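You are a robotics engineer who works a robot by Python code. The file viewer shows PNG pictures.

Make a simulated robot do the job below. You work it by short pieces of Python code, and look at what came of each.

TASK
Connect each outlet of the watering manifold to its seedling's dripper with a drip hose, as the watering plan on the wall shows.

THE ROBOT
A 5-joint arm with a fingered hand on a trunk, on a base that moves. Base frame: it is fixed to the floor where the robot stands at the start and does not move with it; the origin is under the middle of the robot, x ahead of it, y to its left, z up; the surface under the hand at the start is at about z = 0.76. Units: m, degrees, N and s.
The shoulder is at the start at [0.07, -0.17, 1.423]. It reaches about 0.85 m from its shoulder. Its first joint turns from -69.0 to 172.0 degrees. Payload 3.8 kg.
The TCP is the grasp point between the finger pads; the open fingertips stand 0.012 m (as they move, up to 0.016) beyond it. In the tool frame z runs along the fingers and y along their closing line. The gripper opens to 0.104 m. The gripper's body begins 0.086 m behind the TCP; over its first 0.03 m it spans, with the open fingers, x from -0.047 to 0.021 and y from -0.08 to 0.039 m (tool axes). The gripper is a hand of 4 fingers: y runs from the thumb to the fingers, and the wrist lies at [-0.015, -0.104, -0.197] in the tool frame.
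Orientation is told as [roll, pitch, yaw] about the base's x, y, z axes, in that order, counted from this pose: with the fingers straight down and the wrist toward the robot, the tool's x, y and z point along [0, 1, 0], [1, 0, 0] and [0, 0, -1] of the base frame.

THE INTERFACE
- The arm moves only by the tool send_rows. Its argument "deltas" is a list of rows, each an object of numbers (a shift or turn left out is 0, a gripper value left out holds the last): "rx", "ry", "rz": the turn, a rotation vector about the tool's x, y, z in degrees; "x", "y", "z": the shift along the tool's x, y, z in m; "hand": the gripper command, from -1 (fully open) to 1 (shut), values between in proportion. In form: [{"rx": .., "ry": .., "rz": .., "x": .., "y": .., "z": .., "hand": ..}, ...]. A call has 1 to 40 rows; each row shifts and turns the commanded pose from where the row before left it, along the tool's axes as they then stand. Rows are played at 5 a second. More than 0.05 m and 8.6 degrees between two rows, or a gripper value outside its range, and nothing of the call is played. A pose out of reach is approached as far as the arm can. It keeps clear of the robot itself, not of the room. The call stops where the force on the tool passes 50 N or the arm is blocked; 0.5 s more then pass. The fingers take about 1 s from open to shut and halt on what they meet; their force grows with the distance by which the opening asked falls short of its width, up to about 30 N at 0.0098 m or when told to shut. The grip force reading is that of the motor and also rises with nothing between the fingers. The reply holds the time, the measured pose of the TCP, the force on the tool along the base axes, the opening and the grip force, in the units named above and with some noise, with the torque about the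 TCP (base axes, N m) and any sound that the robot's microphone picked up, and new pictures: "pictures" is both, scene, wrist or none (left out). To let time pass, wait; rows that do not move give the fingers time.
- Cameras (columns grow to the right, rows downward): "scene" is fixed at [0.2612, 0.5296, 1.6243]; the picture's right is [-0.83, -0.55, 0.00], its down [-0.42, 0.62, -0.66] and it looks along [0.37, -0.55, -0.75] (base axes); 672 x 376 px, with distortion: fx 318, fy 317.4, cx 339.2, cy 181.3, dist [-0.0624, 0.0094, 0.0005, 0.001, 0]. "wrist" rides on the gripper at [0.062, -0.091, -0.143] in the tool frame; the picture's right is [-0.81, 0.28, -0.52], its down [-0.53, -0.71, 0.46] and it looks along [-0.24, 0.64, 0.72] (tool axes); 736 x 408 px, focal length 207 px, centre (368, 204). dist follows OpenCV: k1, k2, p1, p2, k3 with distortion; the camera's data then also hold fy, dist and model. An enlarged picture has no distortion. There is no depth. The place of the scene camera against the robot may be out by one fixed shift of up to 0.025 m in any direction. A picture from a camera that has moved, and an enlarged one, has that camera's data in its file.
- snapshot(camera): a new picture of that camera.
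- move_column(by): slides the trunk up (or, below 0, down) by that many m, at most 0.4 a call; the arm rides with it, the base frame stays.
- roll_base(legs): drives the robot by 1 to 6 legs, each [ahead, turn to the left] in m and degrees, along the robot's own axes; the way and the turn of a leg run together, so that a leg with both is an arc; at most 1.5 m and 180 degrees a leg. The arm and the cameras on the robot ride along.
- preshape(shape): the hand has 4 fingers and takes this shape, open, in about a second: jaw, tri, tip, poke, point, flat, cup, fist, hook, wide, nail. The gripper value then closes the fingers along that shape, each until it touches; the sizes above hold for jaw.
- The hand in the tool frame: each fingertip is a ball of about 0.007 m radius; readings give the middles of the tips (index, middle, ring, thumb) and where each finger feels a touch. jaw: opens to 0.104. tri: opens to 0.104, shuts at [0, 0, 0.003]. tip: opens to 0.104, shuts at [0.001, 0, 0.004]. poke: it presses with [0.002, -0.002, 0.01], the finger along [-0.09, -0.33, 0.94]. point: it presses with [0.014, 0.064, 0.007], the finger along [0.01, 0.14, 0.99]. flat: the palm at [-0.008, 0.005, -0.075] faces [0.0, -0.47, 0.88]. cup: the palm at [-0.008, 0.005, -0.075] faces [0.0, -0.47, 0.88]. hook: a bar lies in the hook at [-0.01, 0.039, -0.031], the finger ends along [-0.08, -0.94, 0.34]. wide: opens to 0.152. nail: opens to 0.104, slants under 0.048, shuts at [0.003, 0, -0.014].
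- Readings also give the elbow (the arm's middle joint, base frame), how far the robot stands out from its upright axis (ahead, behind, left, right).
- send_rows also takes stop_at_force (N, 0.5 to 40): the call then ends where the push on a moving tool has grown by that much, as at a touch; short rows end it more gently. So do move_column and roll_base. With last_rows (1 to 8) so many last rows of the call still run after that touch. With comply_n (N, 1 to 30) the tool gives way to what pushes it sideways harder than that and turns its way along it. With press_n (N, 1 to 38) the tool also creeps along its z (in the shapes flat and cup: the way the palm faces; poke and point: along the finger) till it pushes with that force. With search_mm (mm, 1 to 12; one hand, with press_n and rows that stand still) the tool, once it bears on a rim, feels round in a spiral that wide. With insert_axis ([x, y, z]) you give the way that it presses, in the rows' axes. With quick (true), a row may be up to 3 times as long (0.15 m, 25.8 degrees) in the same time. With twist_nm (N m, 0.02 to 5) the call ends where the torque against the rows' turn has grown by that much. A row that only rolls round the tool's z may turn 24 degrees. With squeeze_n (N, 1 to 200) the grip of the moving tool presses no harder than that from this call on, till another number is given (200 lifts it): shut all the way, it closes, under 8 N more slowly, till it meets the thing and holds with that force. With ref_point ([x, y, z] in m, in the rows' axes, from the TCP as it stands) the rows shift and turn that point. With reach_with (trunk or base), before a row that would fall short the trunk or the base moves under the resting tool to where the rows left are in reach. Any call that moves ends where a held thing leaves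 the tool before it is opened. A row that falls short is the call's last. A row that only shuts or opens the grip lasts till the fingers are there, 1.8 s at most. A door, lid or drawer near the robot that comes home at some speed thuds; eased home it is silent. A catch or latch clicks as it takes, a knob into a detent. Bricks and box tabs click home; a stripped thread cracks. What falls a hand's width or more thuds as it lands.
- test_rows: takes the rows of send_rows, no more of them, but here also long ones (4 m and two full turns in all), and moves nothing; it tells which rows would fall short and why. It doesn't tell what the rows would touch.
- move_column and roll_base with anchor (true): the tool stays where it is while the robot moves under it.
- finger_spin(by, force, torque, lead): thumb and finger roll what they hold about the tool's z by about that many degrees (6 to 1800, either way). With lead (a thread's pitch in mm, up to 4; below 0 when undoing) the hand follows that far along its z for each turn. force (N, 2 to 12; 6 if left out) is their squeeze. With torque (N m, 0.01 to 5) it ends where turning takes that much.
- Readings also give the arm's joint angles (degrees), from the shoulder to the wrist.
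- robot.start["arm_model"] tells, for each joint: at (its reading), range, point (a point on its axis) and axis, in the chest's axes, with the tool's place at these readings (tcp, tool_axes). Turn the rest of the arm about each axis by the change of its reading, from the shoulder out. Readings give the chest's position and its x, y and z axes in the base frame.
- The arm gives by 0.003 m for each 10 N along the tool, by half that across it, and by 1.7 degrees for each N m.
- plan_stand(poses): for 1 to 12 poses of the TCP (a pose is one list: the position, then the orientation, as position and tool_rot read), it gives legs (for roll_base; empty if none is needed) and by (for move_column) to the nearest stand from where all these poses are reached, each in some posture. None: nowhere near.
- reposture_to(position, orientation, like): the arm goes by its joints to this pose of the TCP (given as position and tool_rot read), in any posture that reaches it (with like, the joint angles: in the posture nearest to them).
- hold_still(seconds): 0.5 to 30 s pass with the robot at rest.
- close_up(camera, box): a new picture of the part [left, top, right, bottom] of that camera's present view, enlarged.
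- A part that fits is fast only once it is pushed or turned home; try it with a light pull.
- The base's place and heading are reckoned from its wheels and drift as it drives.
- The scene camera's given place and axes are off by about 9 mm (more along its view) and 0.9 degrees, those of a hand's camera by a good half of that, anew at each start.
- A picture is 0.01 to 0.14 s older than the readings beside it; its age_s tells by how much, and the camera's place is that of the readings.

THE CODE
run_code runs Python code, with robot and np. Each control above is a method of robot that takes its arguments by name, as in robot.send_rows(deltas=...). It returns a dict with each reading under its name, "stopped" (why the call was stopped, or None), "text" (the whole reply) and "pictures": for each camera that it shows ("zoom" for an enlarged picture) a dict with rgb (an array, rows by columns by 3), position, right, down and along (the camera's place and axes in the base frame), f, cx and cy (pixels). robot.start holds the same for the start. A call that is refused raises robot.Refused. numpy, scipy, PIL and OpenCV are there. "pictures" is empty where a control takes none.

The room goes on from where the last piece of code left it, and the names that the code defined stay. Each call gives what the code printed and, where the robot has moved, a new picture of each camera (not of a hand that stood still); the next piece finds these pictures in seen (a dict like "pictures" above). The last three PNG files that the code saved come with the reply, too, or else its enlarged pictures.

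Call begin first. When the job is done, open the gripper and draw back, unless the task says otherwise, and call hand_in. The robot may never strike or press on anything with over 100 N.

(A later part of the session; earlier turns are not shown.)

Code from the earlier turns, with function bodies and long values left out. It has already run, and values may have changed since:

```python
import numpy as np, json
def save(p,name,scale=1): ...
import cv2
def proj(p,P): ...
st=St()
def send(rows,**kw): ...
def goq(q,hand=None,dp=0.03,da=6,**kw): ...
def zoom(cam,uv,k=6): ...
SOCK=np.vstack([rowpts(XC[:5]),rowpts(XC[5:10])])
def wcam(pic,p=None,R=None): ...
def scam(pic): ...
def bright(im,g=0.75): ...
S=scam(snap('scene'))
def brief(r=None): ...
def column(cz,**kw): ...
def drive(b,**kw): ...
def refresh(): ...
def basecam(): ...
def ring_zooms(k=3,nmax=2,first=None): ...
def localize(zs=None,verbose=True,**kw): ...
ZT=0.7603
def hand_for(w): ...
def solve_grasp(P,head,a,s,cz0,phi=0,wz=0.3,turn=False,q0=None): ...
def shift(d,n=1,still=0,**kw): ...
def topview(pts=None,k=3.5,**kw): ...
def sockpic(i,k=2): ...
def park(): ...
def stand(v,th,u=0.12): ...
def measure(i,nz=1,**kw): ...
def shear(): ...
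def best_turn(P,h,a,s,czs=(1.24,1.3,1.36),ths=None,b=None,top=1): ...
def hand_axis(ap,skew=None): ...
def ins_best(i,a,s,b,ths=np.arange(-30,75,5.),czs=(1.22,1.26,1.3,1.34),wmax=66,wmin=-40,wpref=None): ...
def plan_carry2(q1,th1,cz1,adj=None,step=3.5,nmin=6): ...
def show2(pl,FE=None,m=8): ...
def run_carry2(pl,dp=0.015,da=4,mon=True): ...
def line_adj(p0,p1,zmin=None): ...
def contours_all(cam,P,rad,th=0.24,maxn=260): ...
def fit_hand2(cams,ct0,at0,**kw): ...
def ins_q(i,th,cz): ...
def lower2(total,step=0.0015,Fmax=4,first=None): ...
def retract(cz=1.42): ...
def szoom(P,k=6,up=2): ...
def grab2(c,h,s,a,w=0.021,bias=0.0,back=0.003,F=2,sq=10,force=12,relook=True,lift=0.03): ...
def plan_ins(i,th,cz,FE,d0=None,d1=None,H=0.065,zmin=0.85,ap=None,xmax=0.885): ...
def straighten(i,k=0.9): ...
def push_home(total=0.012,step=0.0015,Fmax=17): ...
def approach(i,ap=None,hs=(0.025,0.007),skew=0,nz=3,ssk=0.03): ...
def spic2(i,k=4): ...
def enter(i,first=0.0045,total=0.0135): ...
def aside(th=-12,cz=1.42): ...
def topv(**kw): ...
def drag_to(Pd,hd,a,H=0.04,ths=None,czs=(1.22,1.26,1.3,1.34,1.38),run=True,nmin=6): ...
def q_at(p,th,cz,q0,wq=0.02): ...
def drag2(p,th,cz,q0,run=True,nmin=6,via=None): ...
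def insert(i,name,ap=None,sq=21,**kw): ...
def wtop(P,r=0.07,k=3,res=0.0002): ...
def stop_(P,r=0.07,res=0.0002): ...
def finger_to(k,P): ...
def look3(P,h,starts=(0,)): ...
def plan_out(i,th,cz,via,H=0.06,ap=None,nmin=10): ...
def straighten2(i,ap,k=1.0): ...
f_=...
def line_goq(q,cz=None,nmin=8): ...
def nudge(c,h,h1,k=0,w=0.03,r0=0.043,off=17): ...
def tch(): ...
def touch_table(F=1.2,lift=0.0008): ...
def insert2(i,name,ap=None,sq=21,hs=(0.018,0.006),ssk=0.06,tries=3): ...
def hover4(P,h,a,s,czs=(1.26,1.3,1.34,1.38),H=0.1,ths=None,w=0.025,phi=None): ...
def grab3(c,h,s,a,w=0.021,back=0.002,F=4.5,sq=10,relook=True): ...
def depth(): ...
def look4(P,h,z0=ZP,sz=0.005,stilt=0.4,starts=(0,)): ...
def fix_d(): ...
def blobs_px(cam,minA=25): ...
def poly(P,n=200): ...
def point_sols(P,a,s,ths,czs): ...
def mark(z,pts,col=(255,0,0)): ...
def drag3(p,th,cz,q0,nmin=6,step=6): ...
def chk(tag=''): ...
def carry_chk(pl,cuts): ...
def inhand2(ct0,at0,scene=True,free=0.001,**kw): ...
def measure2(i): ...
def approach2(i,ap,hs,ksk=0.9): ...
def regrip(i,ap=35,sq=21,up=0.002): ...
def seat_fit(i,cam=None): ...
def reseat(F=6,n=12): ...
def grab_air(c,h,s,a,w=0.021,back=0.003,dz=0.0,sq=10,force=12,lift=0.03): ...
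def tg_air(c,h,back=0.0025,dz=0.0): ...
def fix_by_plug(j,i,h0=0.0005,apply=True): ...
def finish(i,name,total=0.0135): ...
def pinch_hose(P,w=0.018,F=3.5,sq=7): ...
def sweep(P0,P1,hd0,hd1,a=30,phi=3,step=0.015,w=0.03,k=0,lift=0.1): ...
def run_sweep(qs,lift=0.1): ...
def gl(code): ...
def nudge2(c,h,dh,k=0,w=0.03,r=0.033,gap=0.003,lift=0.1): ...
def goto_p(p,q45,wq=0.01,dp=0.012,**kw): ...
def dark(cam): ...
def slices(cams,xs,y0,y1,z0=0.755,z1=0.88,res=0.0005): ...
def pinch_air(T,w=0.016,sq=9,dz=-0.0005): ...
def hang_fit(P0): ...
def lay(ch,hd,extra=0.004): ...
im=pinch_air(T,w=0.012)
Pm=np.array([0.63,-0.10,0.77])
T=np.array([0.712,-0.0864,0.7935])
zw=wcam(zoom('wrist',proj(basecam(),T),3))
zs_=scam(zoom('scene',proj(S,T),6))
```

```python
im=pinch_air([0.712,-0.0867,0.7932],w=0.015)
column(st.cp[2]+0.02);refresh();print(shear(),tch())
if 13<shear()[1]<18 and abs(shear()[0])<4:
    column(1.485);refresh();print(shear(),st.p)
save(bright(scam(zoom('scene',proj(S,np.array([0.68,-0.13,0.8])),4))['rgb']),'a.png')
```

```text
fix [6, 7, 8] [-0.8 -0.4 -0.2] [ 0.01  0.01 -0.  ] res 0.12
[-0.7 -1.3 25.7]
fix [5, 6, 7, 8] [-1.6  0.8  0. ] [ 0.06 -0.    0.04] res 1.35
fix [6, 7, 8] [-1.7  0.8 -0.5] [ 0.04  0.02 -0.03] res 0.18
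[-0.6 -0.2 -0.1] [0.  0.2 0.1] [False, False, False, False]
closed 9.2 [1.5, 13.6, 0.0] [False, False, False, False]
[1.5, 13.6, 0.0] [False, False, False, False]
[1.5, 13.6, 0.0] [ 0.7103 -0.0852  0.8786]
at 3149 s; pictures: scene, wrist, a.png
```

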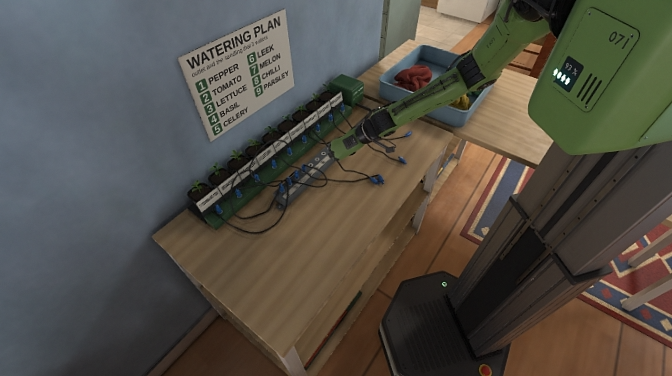

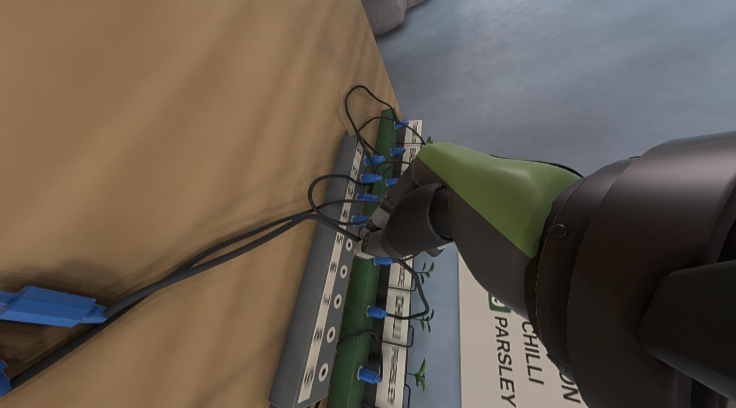

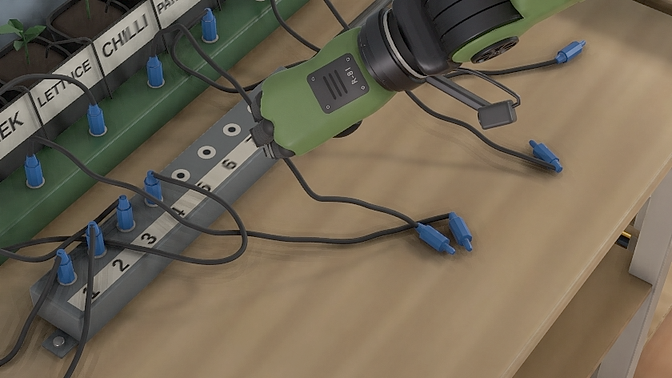

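```python
goto_p([0.735,-0.115,0.965],[-8,-7])
save(bright(scam(zoom('scene',proj(S,np.array([0.68,-0.13,0.84])),4))['rgb']),'a.png')
```

```text
[ 0.735 -0.117  0.964] [-36.  54.  91.  -8.  -7.] axis [ 0.98 -0.09  0.2 ] [-0.  -0.1  0. ] [1.5, 13.6, 0.0] None
at 3152 s; pictures: scene, wrist, a.png
```

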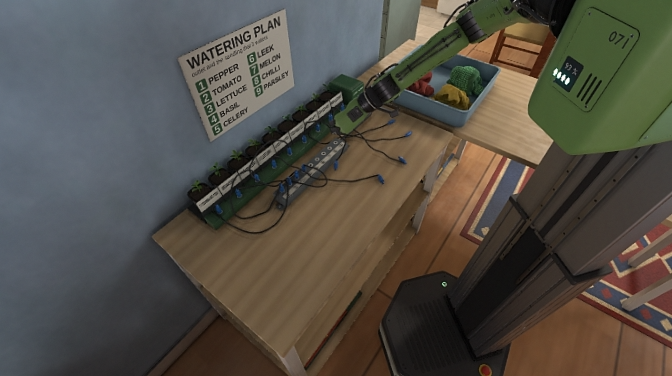

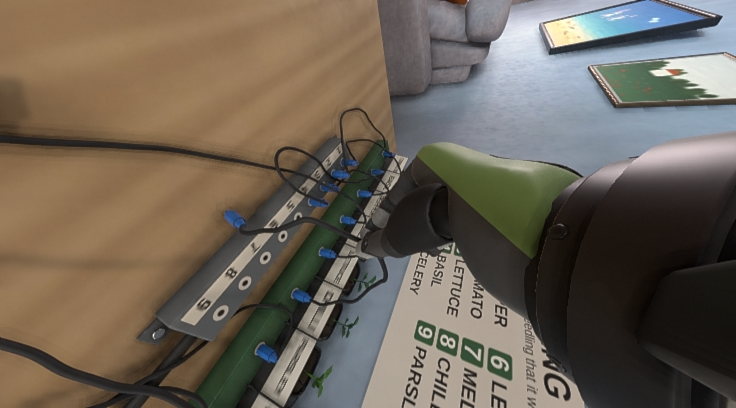

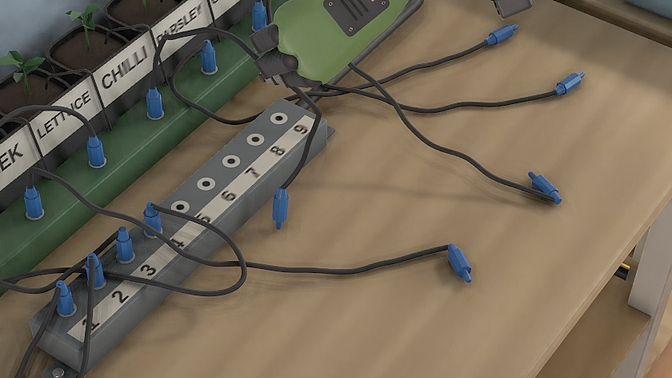

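```python
ch,im=hang_fit(st.p+[-0.02,-0.01,-0.17]);print(ch-st.p)
drag3([0.715,-0.235,0.96],38,st.cp[2],[-36,54,91,-5,-5],nmin=5,step=4);brief();print(shear())
ch,im=hang_fit(st.p+[-0.02,-0.01,-0.17]);print(ch-st.p)
save(bright(scam(zoom('scene',proj(S,np.array([0.75,-0.2,0.86])),4))['rgb']),'a.png')
```

```text
centre [ 0.7353 -0.1333  0.7828] res mm [-0.5 -0.6 -0.5 -0.5]
[-0.0001 -0.0163 -0.1817]
[-35.  54.  87.  -5.  -5.] z [ 0.66 -0.25 -0.71] y [ 0.24  0.96 -0.12]
path [[0.74, -0.12, 0.97], [0.73, -0.16, 0.96], [0.72, -0.19, 0.96], [0.71, -0.23, 0.96]] low 0.951 maxx 0.744 
t 3162.8 p [ 0.7144 -0.2358  0.9597] q [-35.6  54.5  87.1  -4.6  -4.7] F [ 0.2  0.2 -0.1] w 0.0 g 9.0 base [ 0.124 -0.029 37.965] cz 1.486 stop None
[1.5, 13.6, 0.0]
centre [ 0.7058 -0.2121  0.7807] res mm [-0.5 -0.4 -0.4 -0.4]
[-0.0086  0.0237 -0.179 ]
at 3163 s; pictures: scene, wrist, a.png
```

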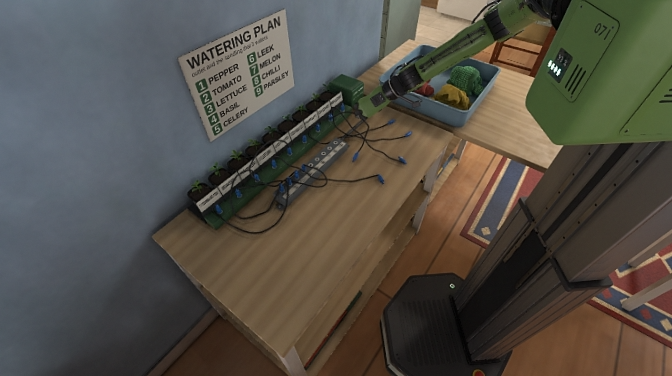

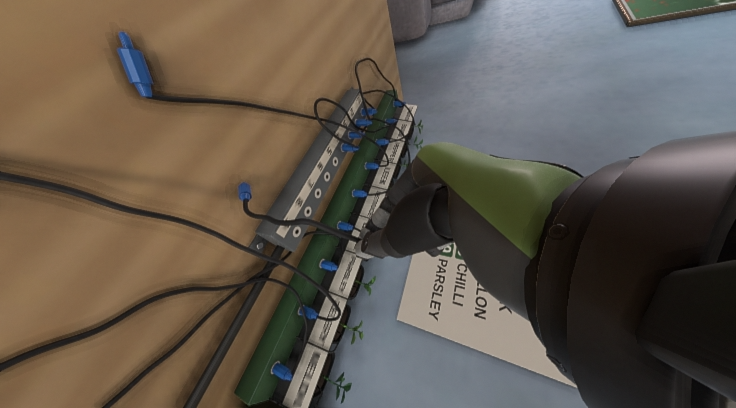

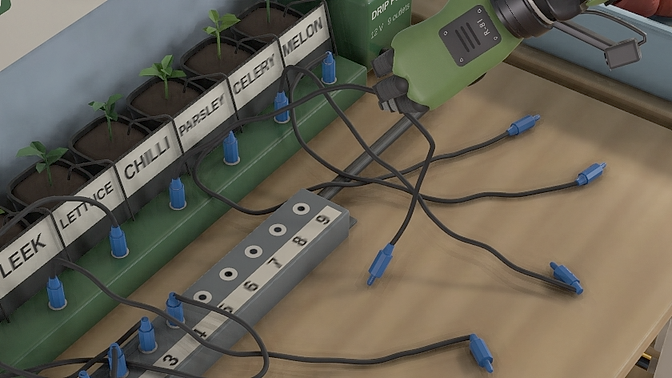

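```python
goto_p([0.695,-0.235,0.935],[0,-5],wq=0.02)
goto_p([0.695,-0.24,0.89],[5,-5],wq=0.02)
save(bright(scam(zoom('scene',proj(S,np.array([0.7,-0.2,0.82])),4))['rgb']),'a.png')
```

```text
[ 0.693 -0.235  0.933] [-35.  50.  84.  -0.  -5.] axis [ 0.94 -0.32  0.15] [ 0.6  0.6 -0.2] [1.5, 13.6, 0.0] None
[ 0.692 -0.241  0.89 ] [-27.  41.  72.   5.  -5.] axis [ 0.88 -0.46  0.1 ] [0.1 0.1 0.3] [1.5, 13.6, 0.0] None
at 3166 s; pictures: scene, wrist, a.png
```

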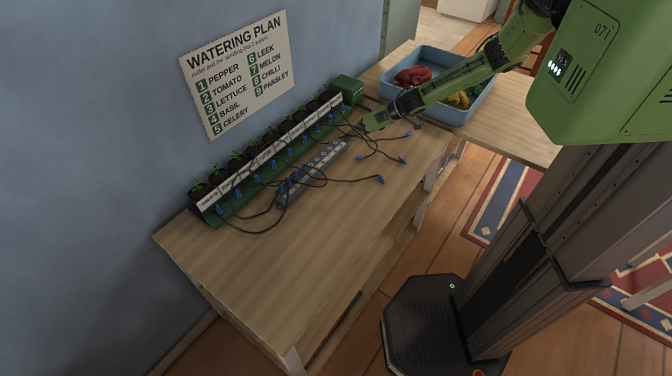

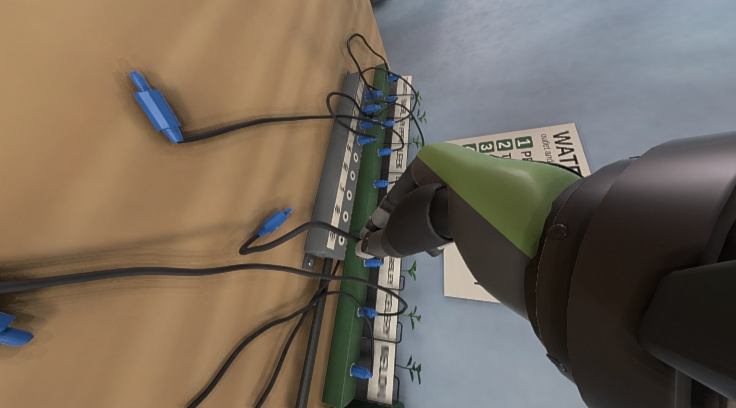

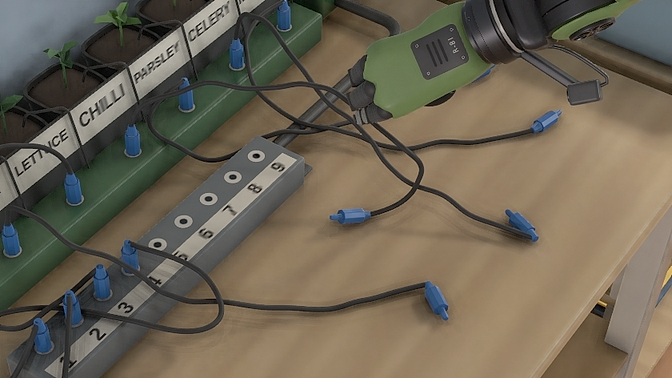

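```python
goto_p([0.715,-0.25,0.855],[5,-5],wq=0.02)
column(st.cp[2]-0.035);refresh();print(st.p,st.F)
send([{'hand':hand_for(0.02)},{},{}]);shift([-0.01,0,0.02]);column(1.485);refresh();shift([-0.03,-0.03,0.05]);refresh()
save(topview(y0=-0.62,y1=0.2,x0=0.45,x1=1.02),'b.png')
```

```text
[ 0.715 -0.252  0.856] [-18.  36.  59.   5.  -5.] axis [ 0.8  -0.6   0.07] [-0.4  0.3  0.3] [1.5, 13.6, 0.0] None
[ 0.7152 -0.2523  0.8206] [-0.2053  0.1373 -0.12  ]
at 3175 s; pictures: scene, wrist, b.png
```

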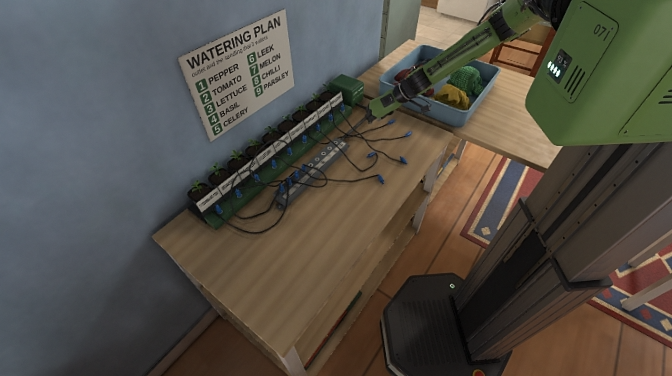

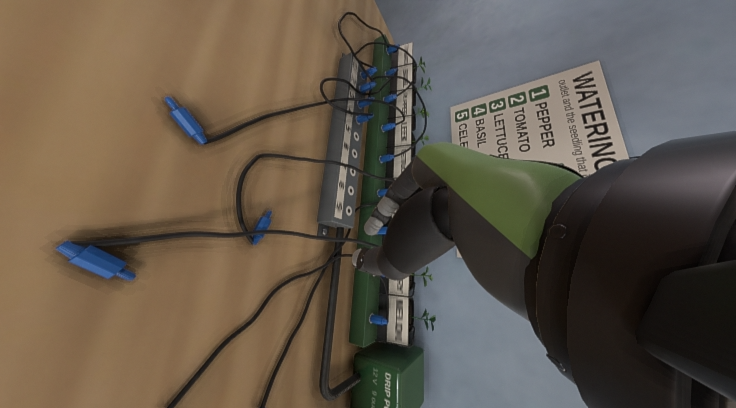

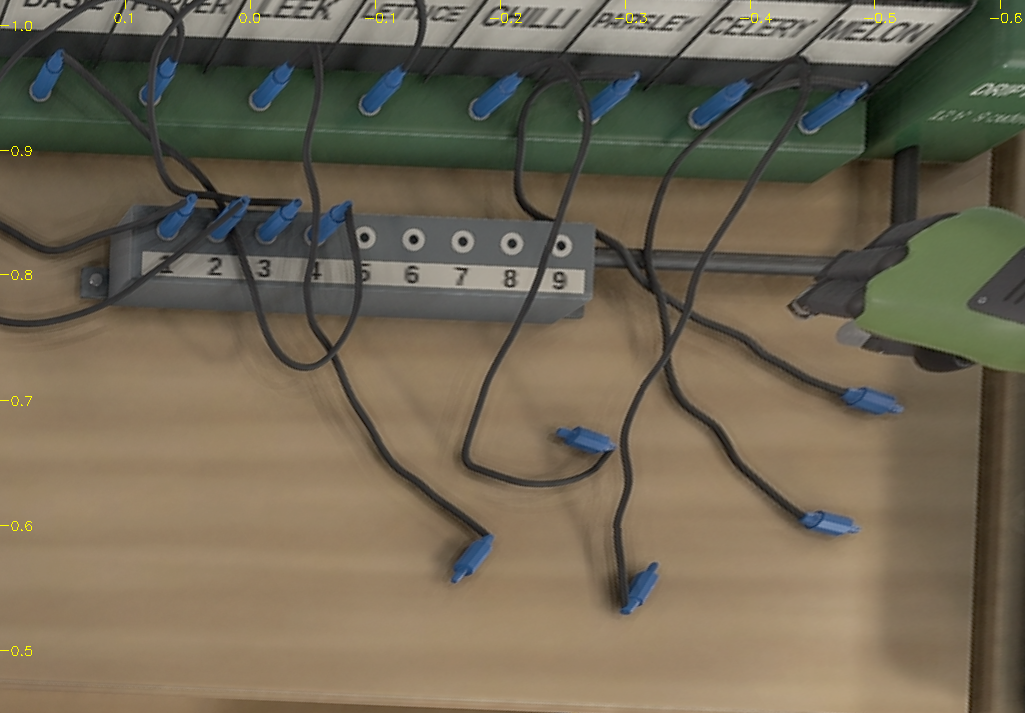

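```python
for hd in (-55,-62,-68,-75,-82):
    o=best_turn(np.array([0.54,-0.32]),hd,36,-1,czs=(1.3,1.34,1.38,1.42),ths=np.arange(-45,60,3.));print(hd,f_(o) if o else None,o[0][3] if o else '')
b=stand(0.1,0)
for hd in (-62,-68,-75,-82):
    o=best_turn(np.array([0.54,-0.32]),hd,36,-1,czs=(1.3,1.34,1.38,1.42),ths=np.arange(-45,60,3.),b=b);print('v.1',hd,f_(o) if o else None,o[0][3] if o else '')
print(ins_best(4,35,-1,st.base),ins_best(4,35,-1,b))
```

```text
-55 0.5 th6 cz1.42 [-16, 17, 78, -13, -29] -55
-62 0.6 th-6 cz1.42 [-8, 6, 74, -17, -42] -62
-68 1.4 th-18 cz1.42 [-2, -4, 68, -17, -55] -67
-75 6.0 th-27 cz1.42 [2, -11, 62, -15, -64] -69
-82 20.0 th-27 cz1.42 [2, -11, 62, -15, -64] -69
v.1 -62 0.5 th9 cz1.42 [-17, 30, 66, -4, -11] -61
v.1 -68 0.2 th0 cz1.42 [-8, 23, 66, -12, -20] -69
v.1 -75 0.2 th-12 cz1.38 [-2, 13, 75, -25, -33] -75
v.1 -82 2.0 th-27 cz1.38 [8, -1, 66, -24, -51] -78
(0.01, np.float64(15.0), 1.3, 51, array([ 13.,   8.,  72., -22.,  76.])) (0.01, np.float64(5.0), 1.3, 41, array([ 16.,   9.,  67., -21.,  76.]))
at 3175 s; pictures: none, as the robot has not moved
```

```python
park();drive(stand(0.11,0));refresh();localize(ring_zooms(k=2.5,nmax=3));brief()
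hover4(np.array([0.545,-0.318]),-72,36,-1,czs=(1.38,1.40),H=0.09,ths=np.arange(-15,10,2.))
localize(ring_zooms(k=2.5,nmax=3));brief()
c,h=look3(np.array([0.549,-0.312]),-35);save(st.pz,'a.png')
```

```text
loc rings [4, 5, 6, 8] d(mm) [-0.9  1.  -0.3] deg [0.01 0.01 0.04] res 0.24 Twb [ 0.0011  0.0033 -1.9681]
t 3187.4 p [ 0.6495 -0.1278  1.056 ] q [ -9.7  17.8 111.6 -35.   14.6] F [-0.2  0.1  0.2] w 0.0174 g 0.1 base [0.124 0.107 1.833] cz 1.472 stop None
0.1 th-3 cz1.40 [-6, 22, 70, -17, -21]
[ -6.  22.  70. -18. -22.] 1.4 {'pos': 0.0, 'phi': 0.5, 'skew': -0.0, 'a': 36.0, 'turn': -0.0}
loc rings [4, 5, 6, 7, 8] d(mm) [-1.3  1.2  0.5] deg [ 0.05 -0.03 -0.02] res 1.38 Twb [-0.0001  0.0048 -1.9922]
t 3199.8 p [ 0.5446 -0.3157  0.8574] q [ -6.   21.6  70.5 -18.6 -22.1] F [-0.   0.   0.2] w 0.0227 g 0.1 base [ 0.122  0.108 -3.012] cz 1.484 stop None
plug [ 0.5487 -0.3102  0.7663] head -31.7 pitch -0.4 inl 0.85
at 3200 s; pictures: scene, wrist, a.png
```

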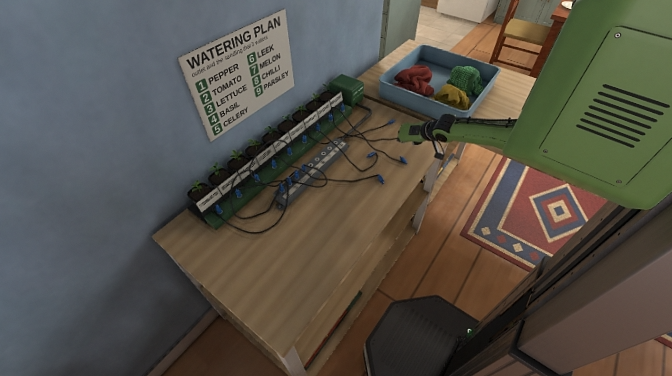

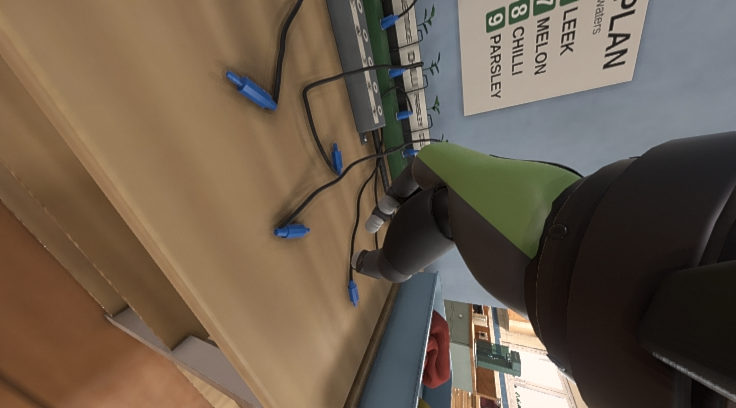

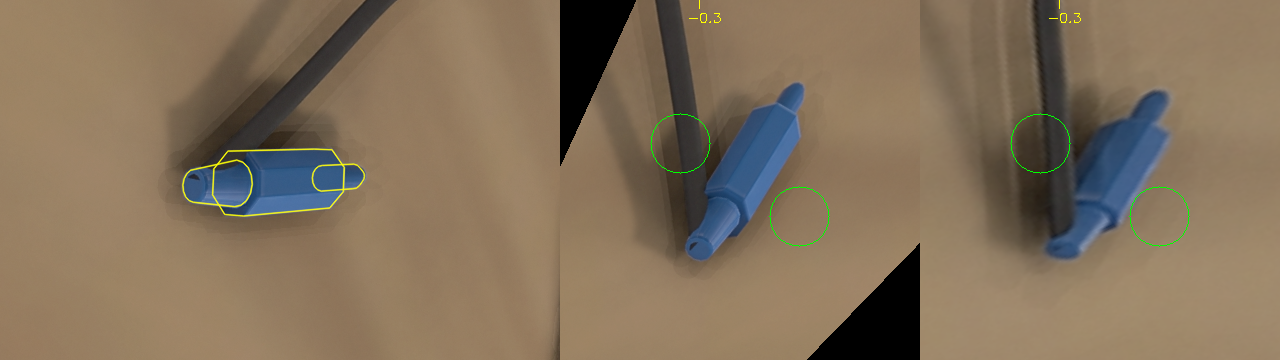

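```python
Pn=nudge(c,h,-72,k=0)
c,h=look3(Pn,-72);save(st.pz,'a.png')
```

```text
touch h 7.3 [-0.2 -0.6  0.1] [True, False, False, False]
[-0.8 -0.6  1.3]
plug [ 0.5359 -0.3164  0.7656] head -73.0 pitch -0.8 inl 0.75
at 3211 s; pictures: scene, wrist, a.png
```

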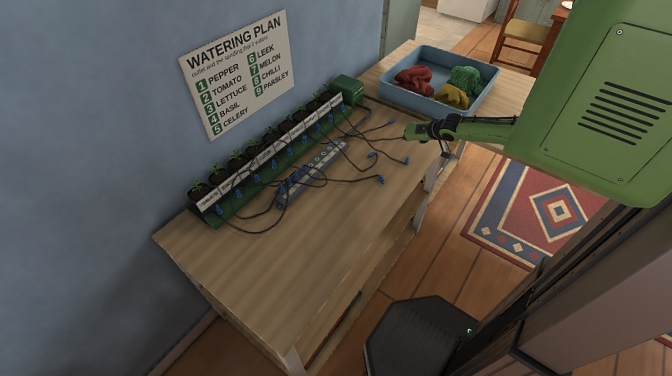

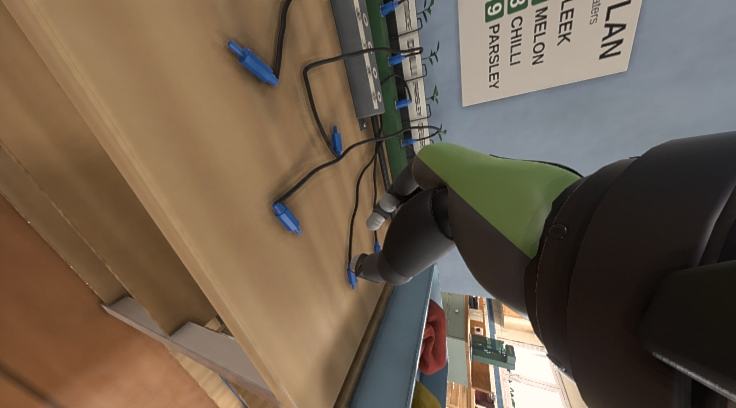

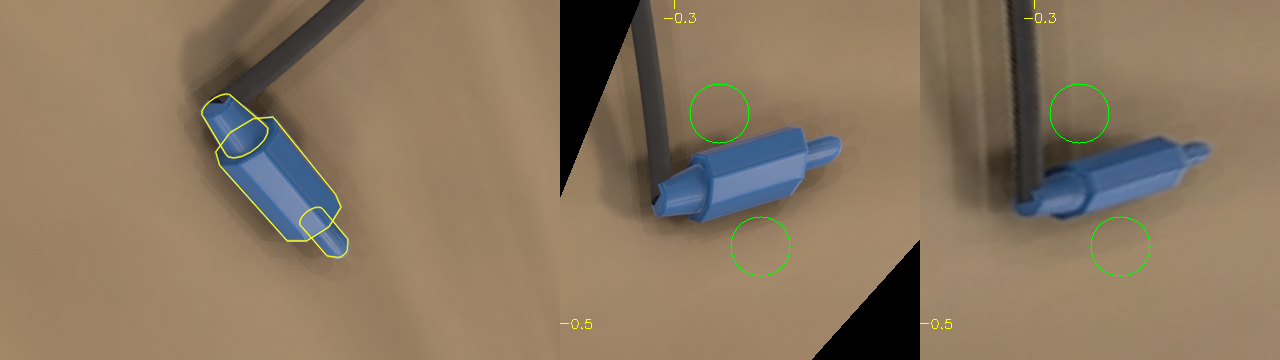

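```python
q,cz,e=solve_grasp(np.r_[c[:2],ZT+0.009],h,37,-1,1.39,phi=0.5,q0=st.q);print(q.round(),round(cz,3),{k:round(float(v),1) for k,v in e.items()});goq(q);refresh()
im=grab2(c,h,-1,36,w=0.02,back=0.0025,F=3.5,sq=10,force=11,lift=0.03);print(depth());save(im,'a.png')
print(ins_best(4,35,-1,st.base))
```

```text
[ -8.  23.  75. -21. -20.] 1.39 {'pos': 0.0, 'phi': 0.5, 'skew': -0.7, 'a': 35.7, 'turn': -0.0}
relook [-1.   1.   1.1] -0.5 inl 0.81
down [ 0.1 -0.4  8.9] [-1.4  1.   4.7] [True, False, False, True]
closed 10.1 [0.7, 22.7, 1.2] [0.6 0.9 4.6]
force 10.8 shear [1.4, 24.0, 1.3]
inhand ct [1.  1.  5.1] a 34.2 skew 1.0 sh [0. 0. 0.] inl 0.52 out 0.00 [421] dist 24.0 g 11.1
(np.float64(1.1181443008858245), np.float64(0.8723425455537569))
(0.01, np.float64(0.0), 1.26, 39, array([ 18.,   5.,  73., -28.,  72.]))
at 3227 s; pictures: scene, wrist, a.png
```

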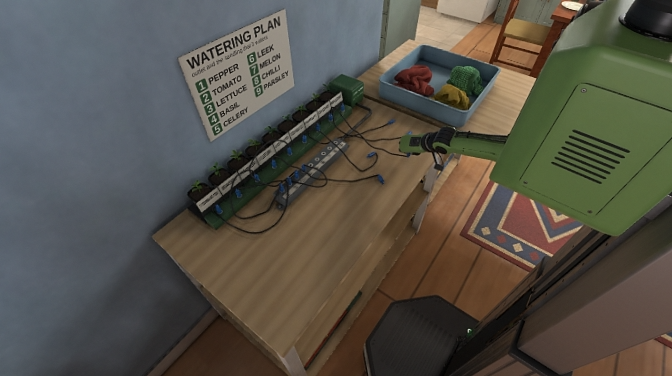

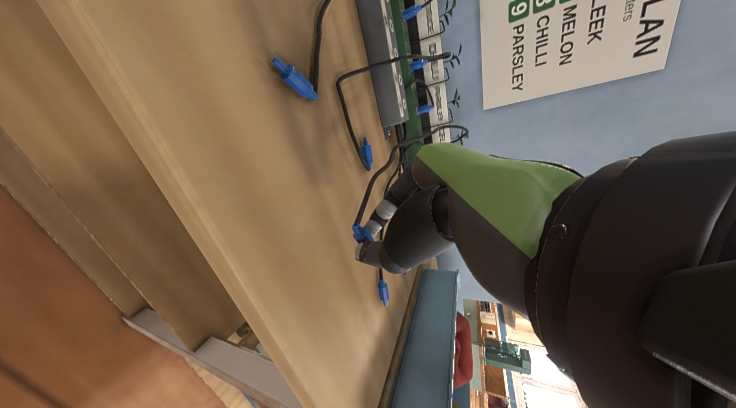

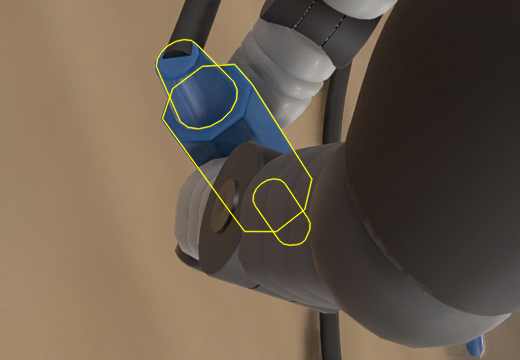

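```python
pl=plan_out(4,0,1.26,[[0.61,-0.33,0.91],[0.73,-0.30,1.02],[0.83,-0.21,1.07],[0.845,-0.12,1.06]],ap=35,H=0.22,nmin=14)
ok=carry_chk(pl,[4,8,11]);refresh();brief();chk('end')
save(bright(scam(zoom('scene',proj(S,np.array([0.83,-0.2,0.88])),3.5))['rgb']),'a.png')
```

```text
[ 18.   5.  73. -29.  72.] 39
path [[0.53, -0.31, 0.81], [0.56, -0.32, 0.85], [0.61, -0.33, 0.91], [0.64, -0.32, 0.94], [0.7, -0.31, 1.0], [0.73, -0.3, 1.02], [0.76, -0.27, 1.04], [0.82, -0.22, 1.07], [0.83, -0.18, 1.07], [0.83, -0.1, 1.05], [0.81, -0.07, 1.04]] low 0.803 maxx 0.849 
[[-9.0, 23.0, 76.0, -22.0, -20.0], [-3.0, 28.0, 83.0, -30.0, 7.0], [9.0, 26.0, 83.0, -37.0, 26.0], [22.0, 19.0, 75.0, -40.0, 42.0], [27.0, 10.0, 67.0, -33.0, 59.0]]
inhand ct [1.6 1.3 5.3] a 34.9 skew -1.2 sh [0. 0. 0.] inl 0.44 out 0.00 [516] dist 23.3 g 11.4
k4 [1.4 1.5] [0.4, 23.3, 2.3]
inhand ct [1.4 1.3 6.1] a 36.0 skew 2.0 sh [0. 0. 0.] inl 0.45 out 0.00 [413] dist 23.4 g 10.8
k8 [1. 2.] [2.2, 23.4, 1.1]
inhand ct [1.1 1.5 6.5] a 34.6 skew 0.8 sh [0. 0. 0.] inl 0.57 out 0.00 [443] dist 22.9 g 10.7
k11 [2.1 2.2] [1.1, 22.9, 1.7]
t 3259.4 p [ 0.8064 -0.0718  1.0422] q [ 17.8   4.6  73.1 -28.5  71.9] F [-0.   0.   0.1] w 0.009 g 10.7 base [0.123 0.108 0.031] cz 1.481 stop None
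inhand ct [1.8 1.5 6.1] a 35.9 skew 1.3 sh [0. 0. 0.] inl 0.54 out 0.00 [358] dist 22.9 g 11.0
end [1.3 2.2] [1.1, 22.9, 1.7]
at 3260 s; pictures: scene, wrist, a.png
```

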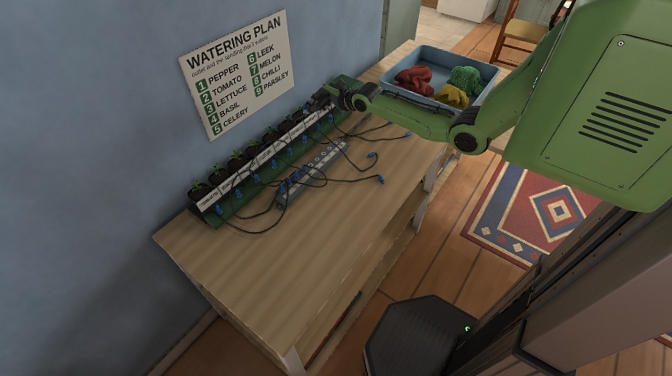

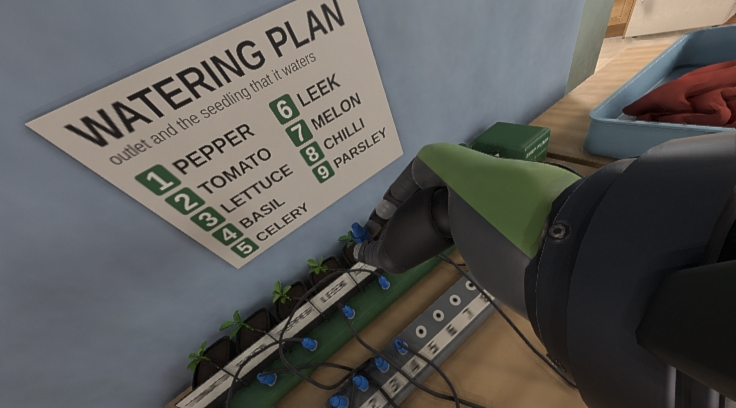

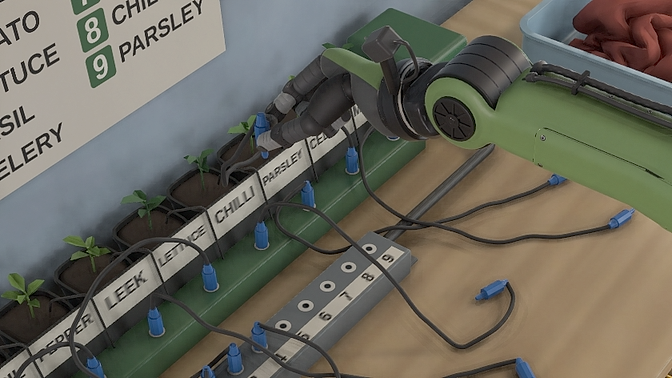

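```python
column(1.39,stop_at_force=2.5);refresh();brief();chk('low')
zs_=scam(zoom('scene',proj(S,np.array([0.85,-0.18,0.86])),4.5));zw=wcam(zoom('wrist',proj(basecam(),np.array([0.87,-0.1,0.87])),2))
save(np.vstack([cv2.resize(bright(zs_['rgb']),(736,412)),bright(zw['rgb'])]),'a.png')
```

```text
t 3266.6 p [ 0.807  -0.071   0.9516] q [ 17.7   4.7  73.1 -28.2  72. ] F [-0.1  0.5 -0.6] w 0.0101 g 10.6 base [0.123 0.109 0.031] cz 1.391 stop None
inhand ct [1.6 1.2 5. ] a 35.5 skew 2.0 sh [0. 0. 0.] inl 0.55 out 0.00 [361] dist 23.6 g 10.9
low [1.1 1.6] [1.0, 23.6, 2.7]
at 3267 s; pictures: scene, wrist, a.png
```

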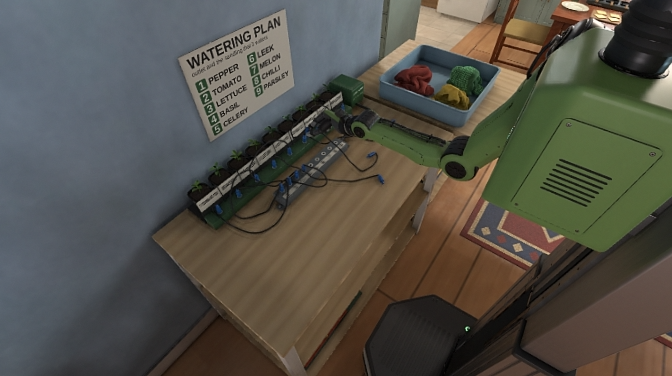

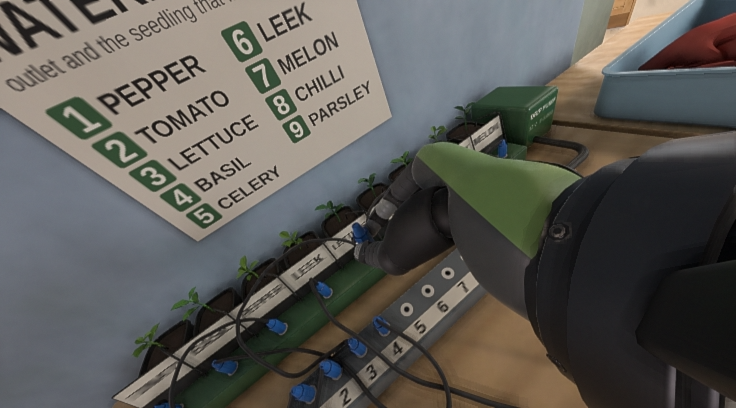

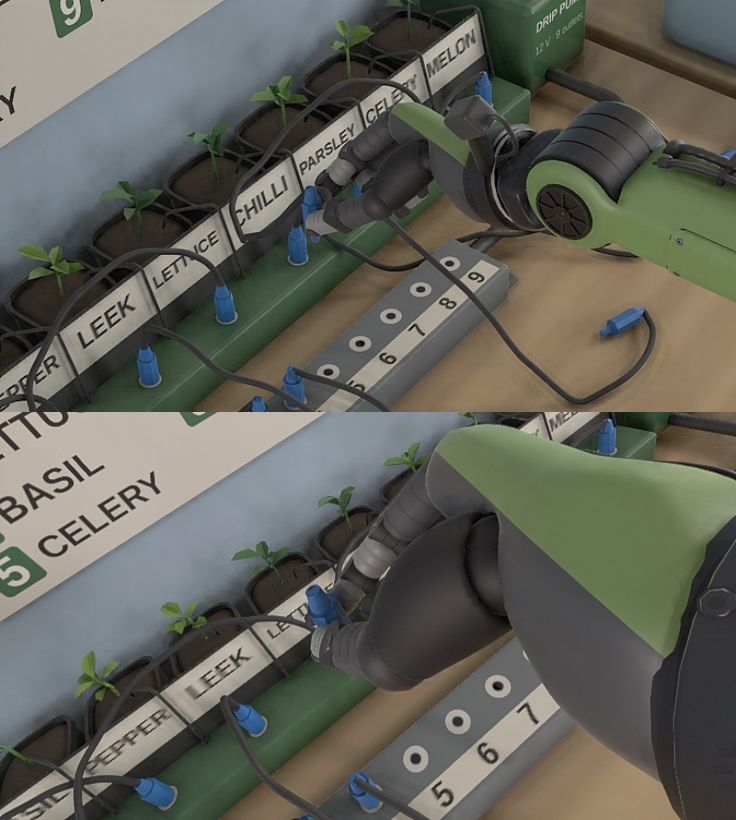

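```python
column(1.30,stop_at_force=2.5);refresh();brief()
im=measure(4,nz=3,ssk=0.06);print(depth());save(im,'b.png')
zs_=scam(zoom('scene',proj(S,np.array([0.85,-0.14,0.84])),4.5));zw=wcam(zoom('wrist',proj(basecam(),np.array([0.85,-0.08,0.83])),2))
save(np.vstack([cv2.resize(bright(zs_['rgb']),(736,412)),bright(zw['rgb'])]),'a.png')
```

```text
t 3273.8 p [ 0.8053 -0.0716  0.8601] q [ 17.7   4.7  73.  -28.2  72. ] F [-0.1  0.  -0.4] w 0.0101 g 10.9 base [0.123 0.109 0.031] cz 1.300 stop None
fixpose: few rings 0
inhand ct [1.4 1.2 5.2] a 34.2 skew 0.8 sh [ 0.6 -0.8  0. ] inl 0.40 out 0.00 [390, 125] dist 23.6 g 10.3
tip-sock mm [ 0.2 -2.1 38.1] tilt [-0.2 -1.3] F [-0.2  0.1 -0.5] w 39
(np.float64(1.363197442432707), np.float64(1.6707870546420003))
at 3274 s; pictures: scene, wrist, b.png, a.png
```

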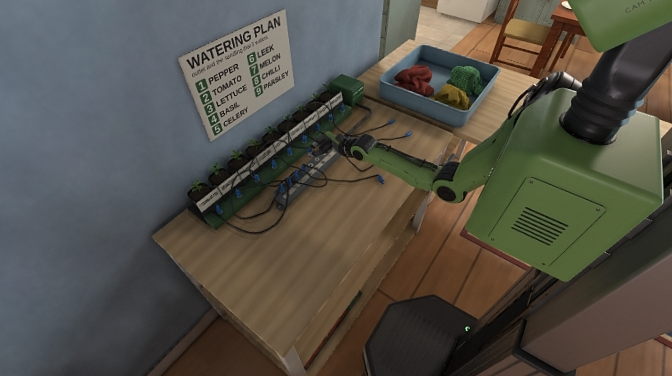

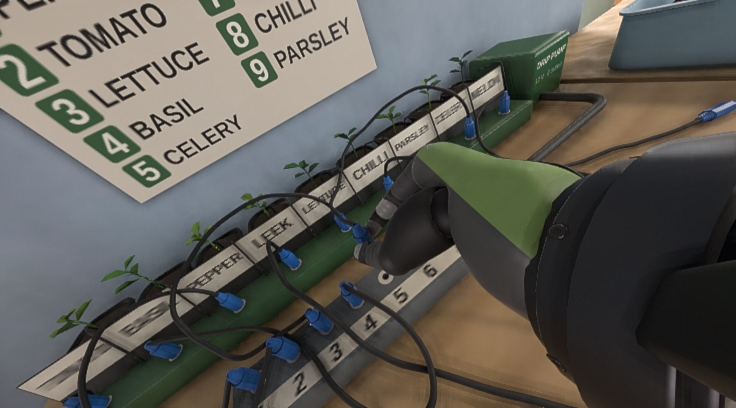

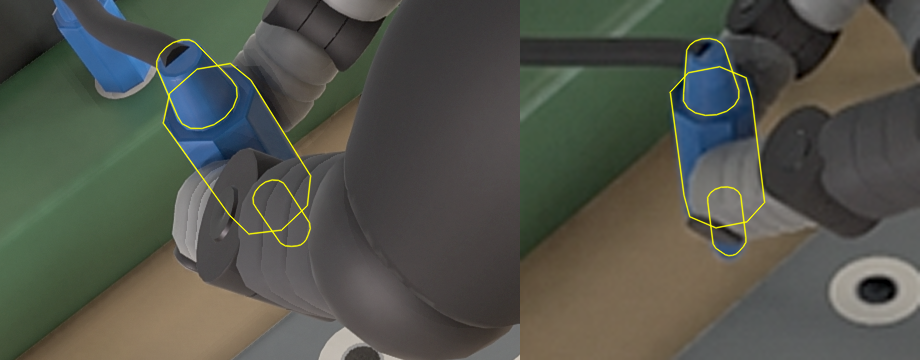

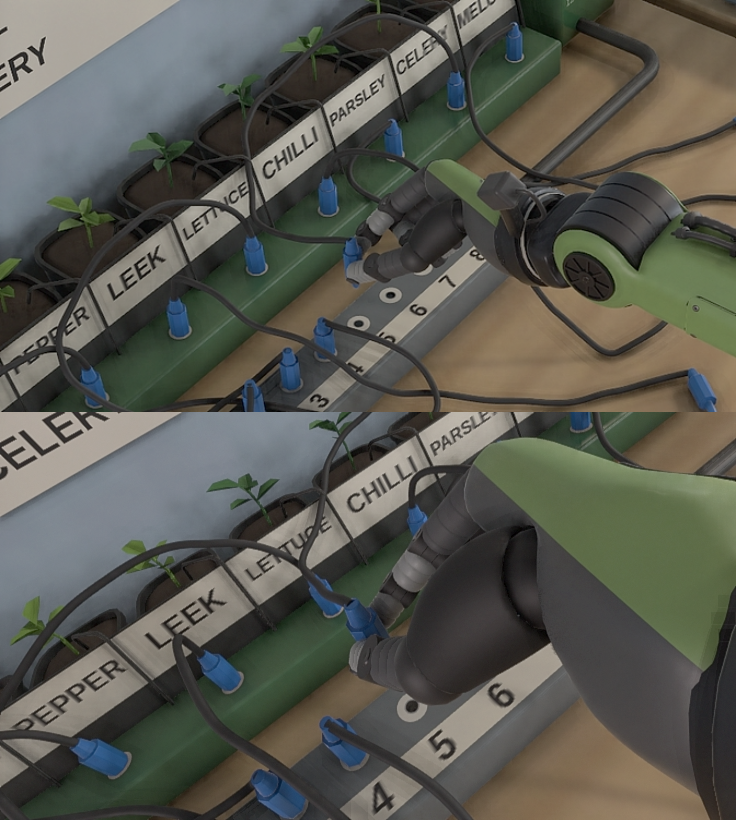

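```python
def ray_fix(i):
    z=wcam(zoom('wrist',proj(basecam(),SOCK[i]),6));u=proj(z,SOCK[i])
    g=cv2.cvtColor(z['rgb'],cv2.COLOR_RGB2GRAY);x0,y0=int(u[0])-60,int(u[1])-60;sub=g[y0:y0+120,x0:x0+120]
    white=(sub>0.8*np.percentile(sub,97)).astype(np.uint8)
    n,lab,stt,cen=cv2.connectedComponentsWithStats(1-white,connectivity=4);cand=[]
    for k in range(1,n):
        x,y,w,h,A=stt[k]
        if x>0 and y>0 and x+w<120 and y+h<120 and 400<A<2500: cand.append(cen[k]+[x0+.5,y0+.5])
    im=bright(z['rgb']).copy();cv2.circle(im,tuple(np.round(u).astype(int).tolist()),3,(255,0,0),-1);lam=None
    ray=SOCK[i]-np.array(S['position']);ray/=np.linalg.norm(ray)
    if cand:
        v=min(cand,key=lambda v:np.linalg.norm(v-u));cv2.circle(im,tuple(np.round(v).astype(int).tolist()),3,(255,255,0),-1)
        du=proj(z,SOCK[i]-0.001*ray)-u;lam=(v-u)@du/(du@du);print('du',du.round(2),'off px',(v-u).round(1),'lam %.1f'%lam,(lam*ray).round(1))
    else: print('hole not seen')
    return (0*ray if lam is None else lam*ray*1e-3),im[84:324,218:518]
corr,im=ray_fix(4);save(im,'a.png')
```

```text
hole not seen
at 3274 s; pictures: a.png
```

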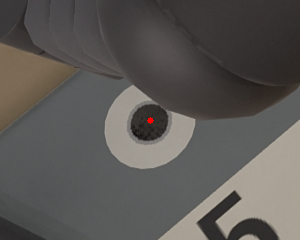

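```python
im=approach(4,ap=35,hs=(0.018,0.006),skew=0.0,ssk=0.06);print(depth());save(im,'a.png');save(np.hstack([spic2(4),sockpic(4,1)]),'b.png')
```

```text
fixpose: few rings 0
inhand ct [1.5 1.1 5.2] a 34.7 skew 1.1 sh [-0.5 -0.5 -0. ] inl 0.45 out 0.00 [376, 124] dist 23.6 g 10.9
tip-sock mm [-0.   0.4 18. ] tilt [ 0.8 -0.9] F [-0.2 -0.1 -0. ] w 39
fixpose: few rings 0
inhand ct [1.5 1.2 5.2] a 34.6 skew 1.0 sh [-1.2  0.1 -0. ] inl 0.36 out 0.00 [444, 106] dist 23.6 g 10.4
tip-sock mm [-0.   0.9  6.7] tilt [ 0.2 -1.1] F [ 0.2  0.2 -0. ] w 39
[1.0, 23.6, 2.7]
(np.float64(1.2939521075320495), np.float64(1.6832647765172277))
at 3278 s; pictures: scene, wrist, a.png, b.png
```

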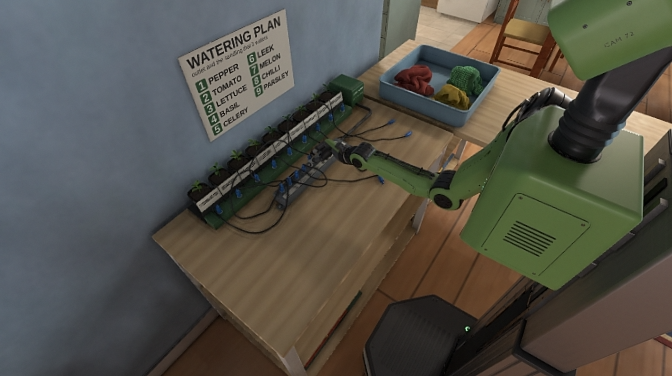

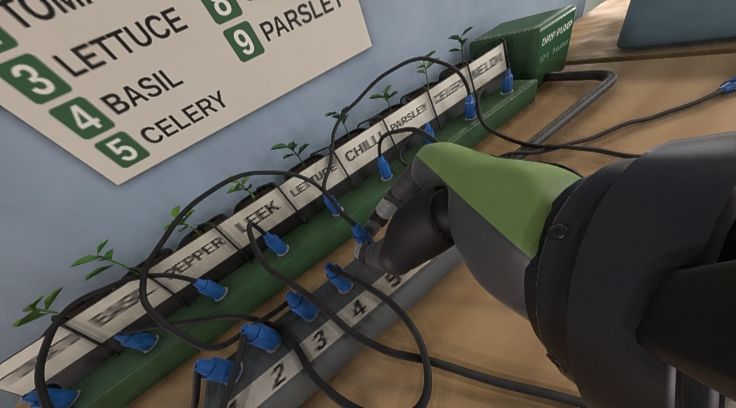

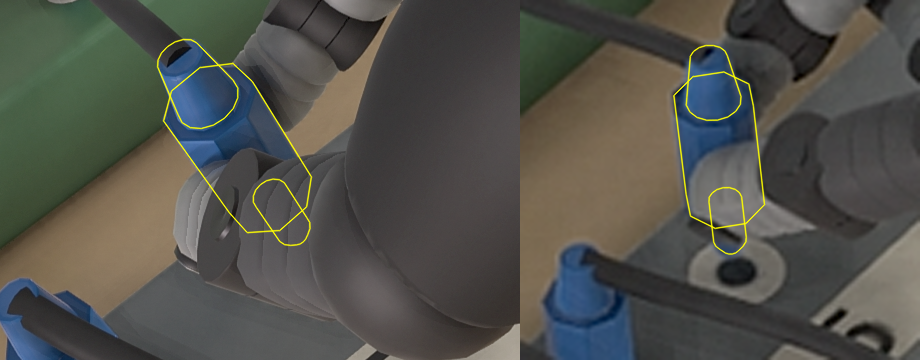

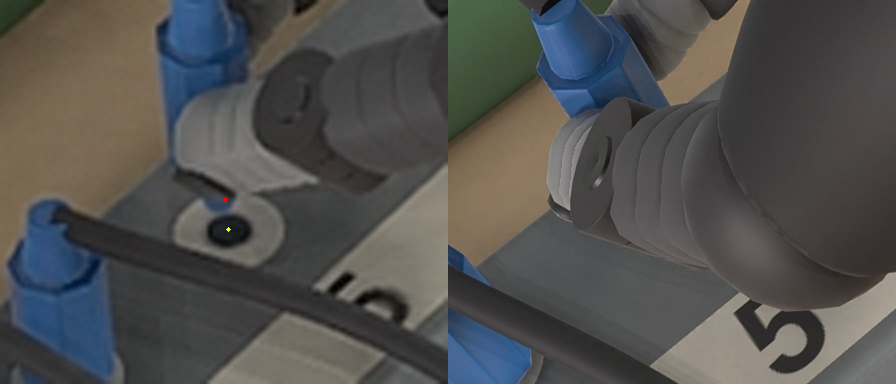

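```python
shift([-0.0007,-0.0007,0]);refresh()
lower2(0.0105,0.0015,2,first=0.003)
im=measure(4,nz=1,ssk=0.06);save(im,'a.png');save(np.hstack([spic2(4),sockpic(4,1)]),'b.png');print(depth(),tch())
```

```text
3.0:[0.0, 0.2, 0.0]/23.9 4.5:[0.1, 0.0, -0.4]/23.9 6.0:[-0.1, -0.5, -0.6]/23.9 7.5:[0.1, -0.0, 0.1]/23.9 9.0:[0.1, -0.0, 0.0]/20.2 10.5:[-0.3, 0.0, 0.8]/20.2 g 11.0
fixpose: few rings 0
inhand ct [1.7 2.1 7.4] a 36.5 skew 1.2 sh [-2.3 -0.4 -0. ] inl 0.37 out 0.00 [390, 135] dist 20.4 g 11.6
tip-sock mm [ 1.3 -1.5 -4.1] tilt [ 2.  -0.2] F [ 0.  -0.1  0.9] w 39
(np.float64(2.1908491584715093), np.float64(4.394830788264134)) [True, False, False, True]
at 3287 s; pictures: scene, wrist, a.png, b.png
```

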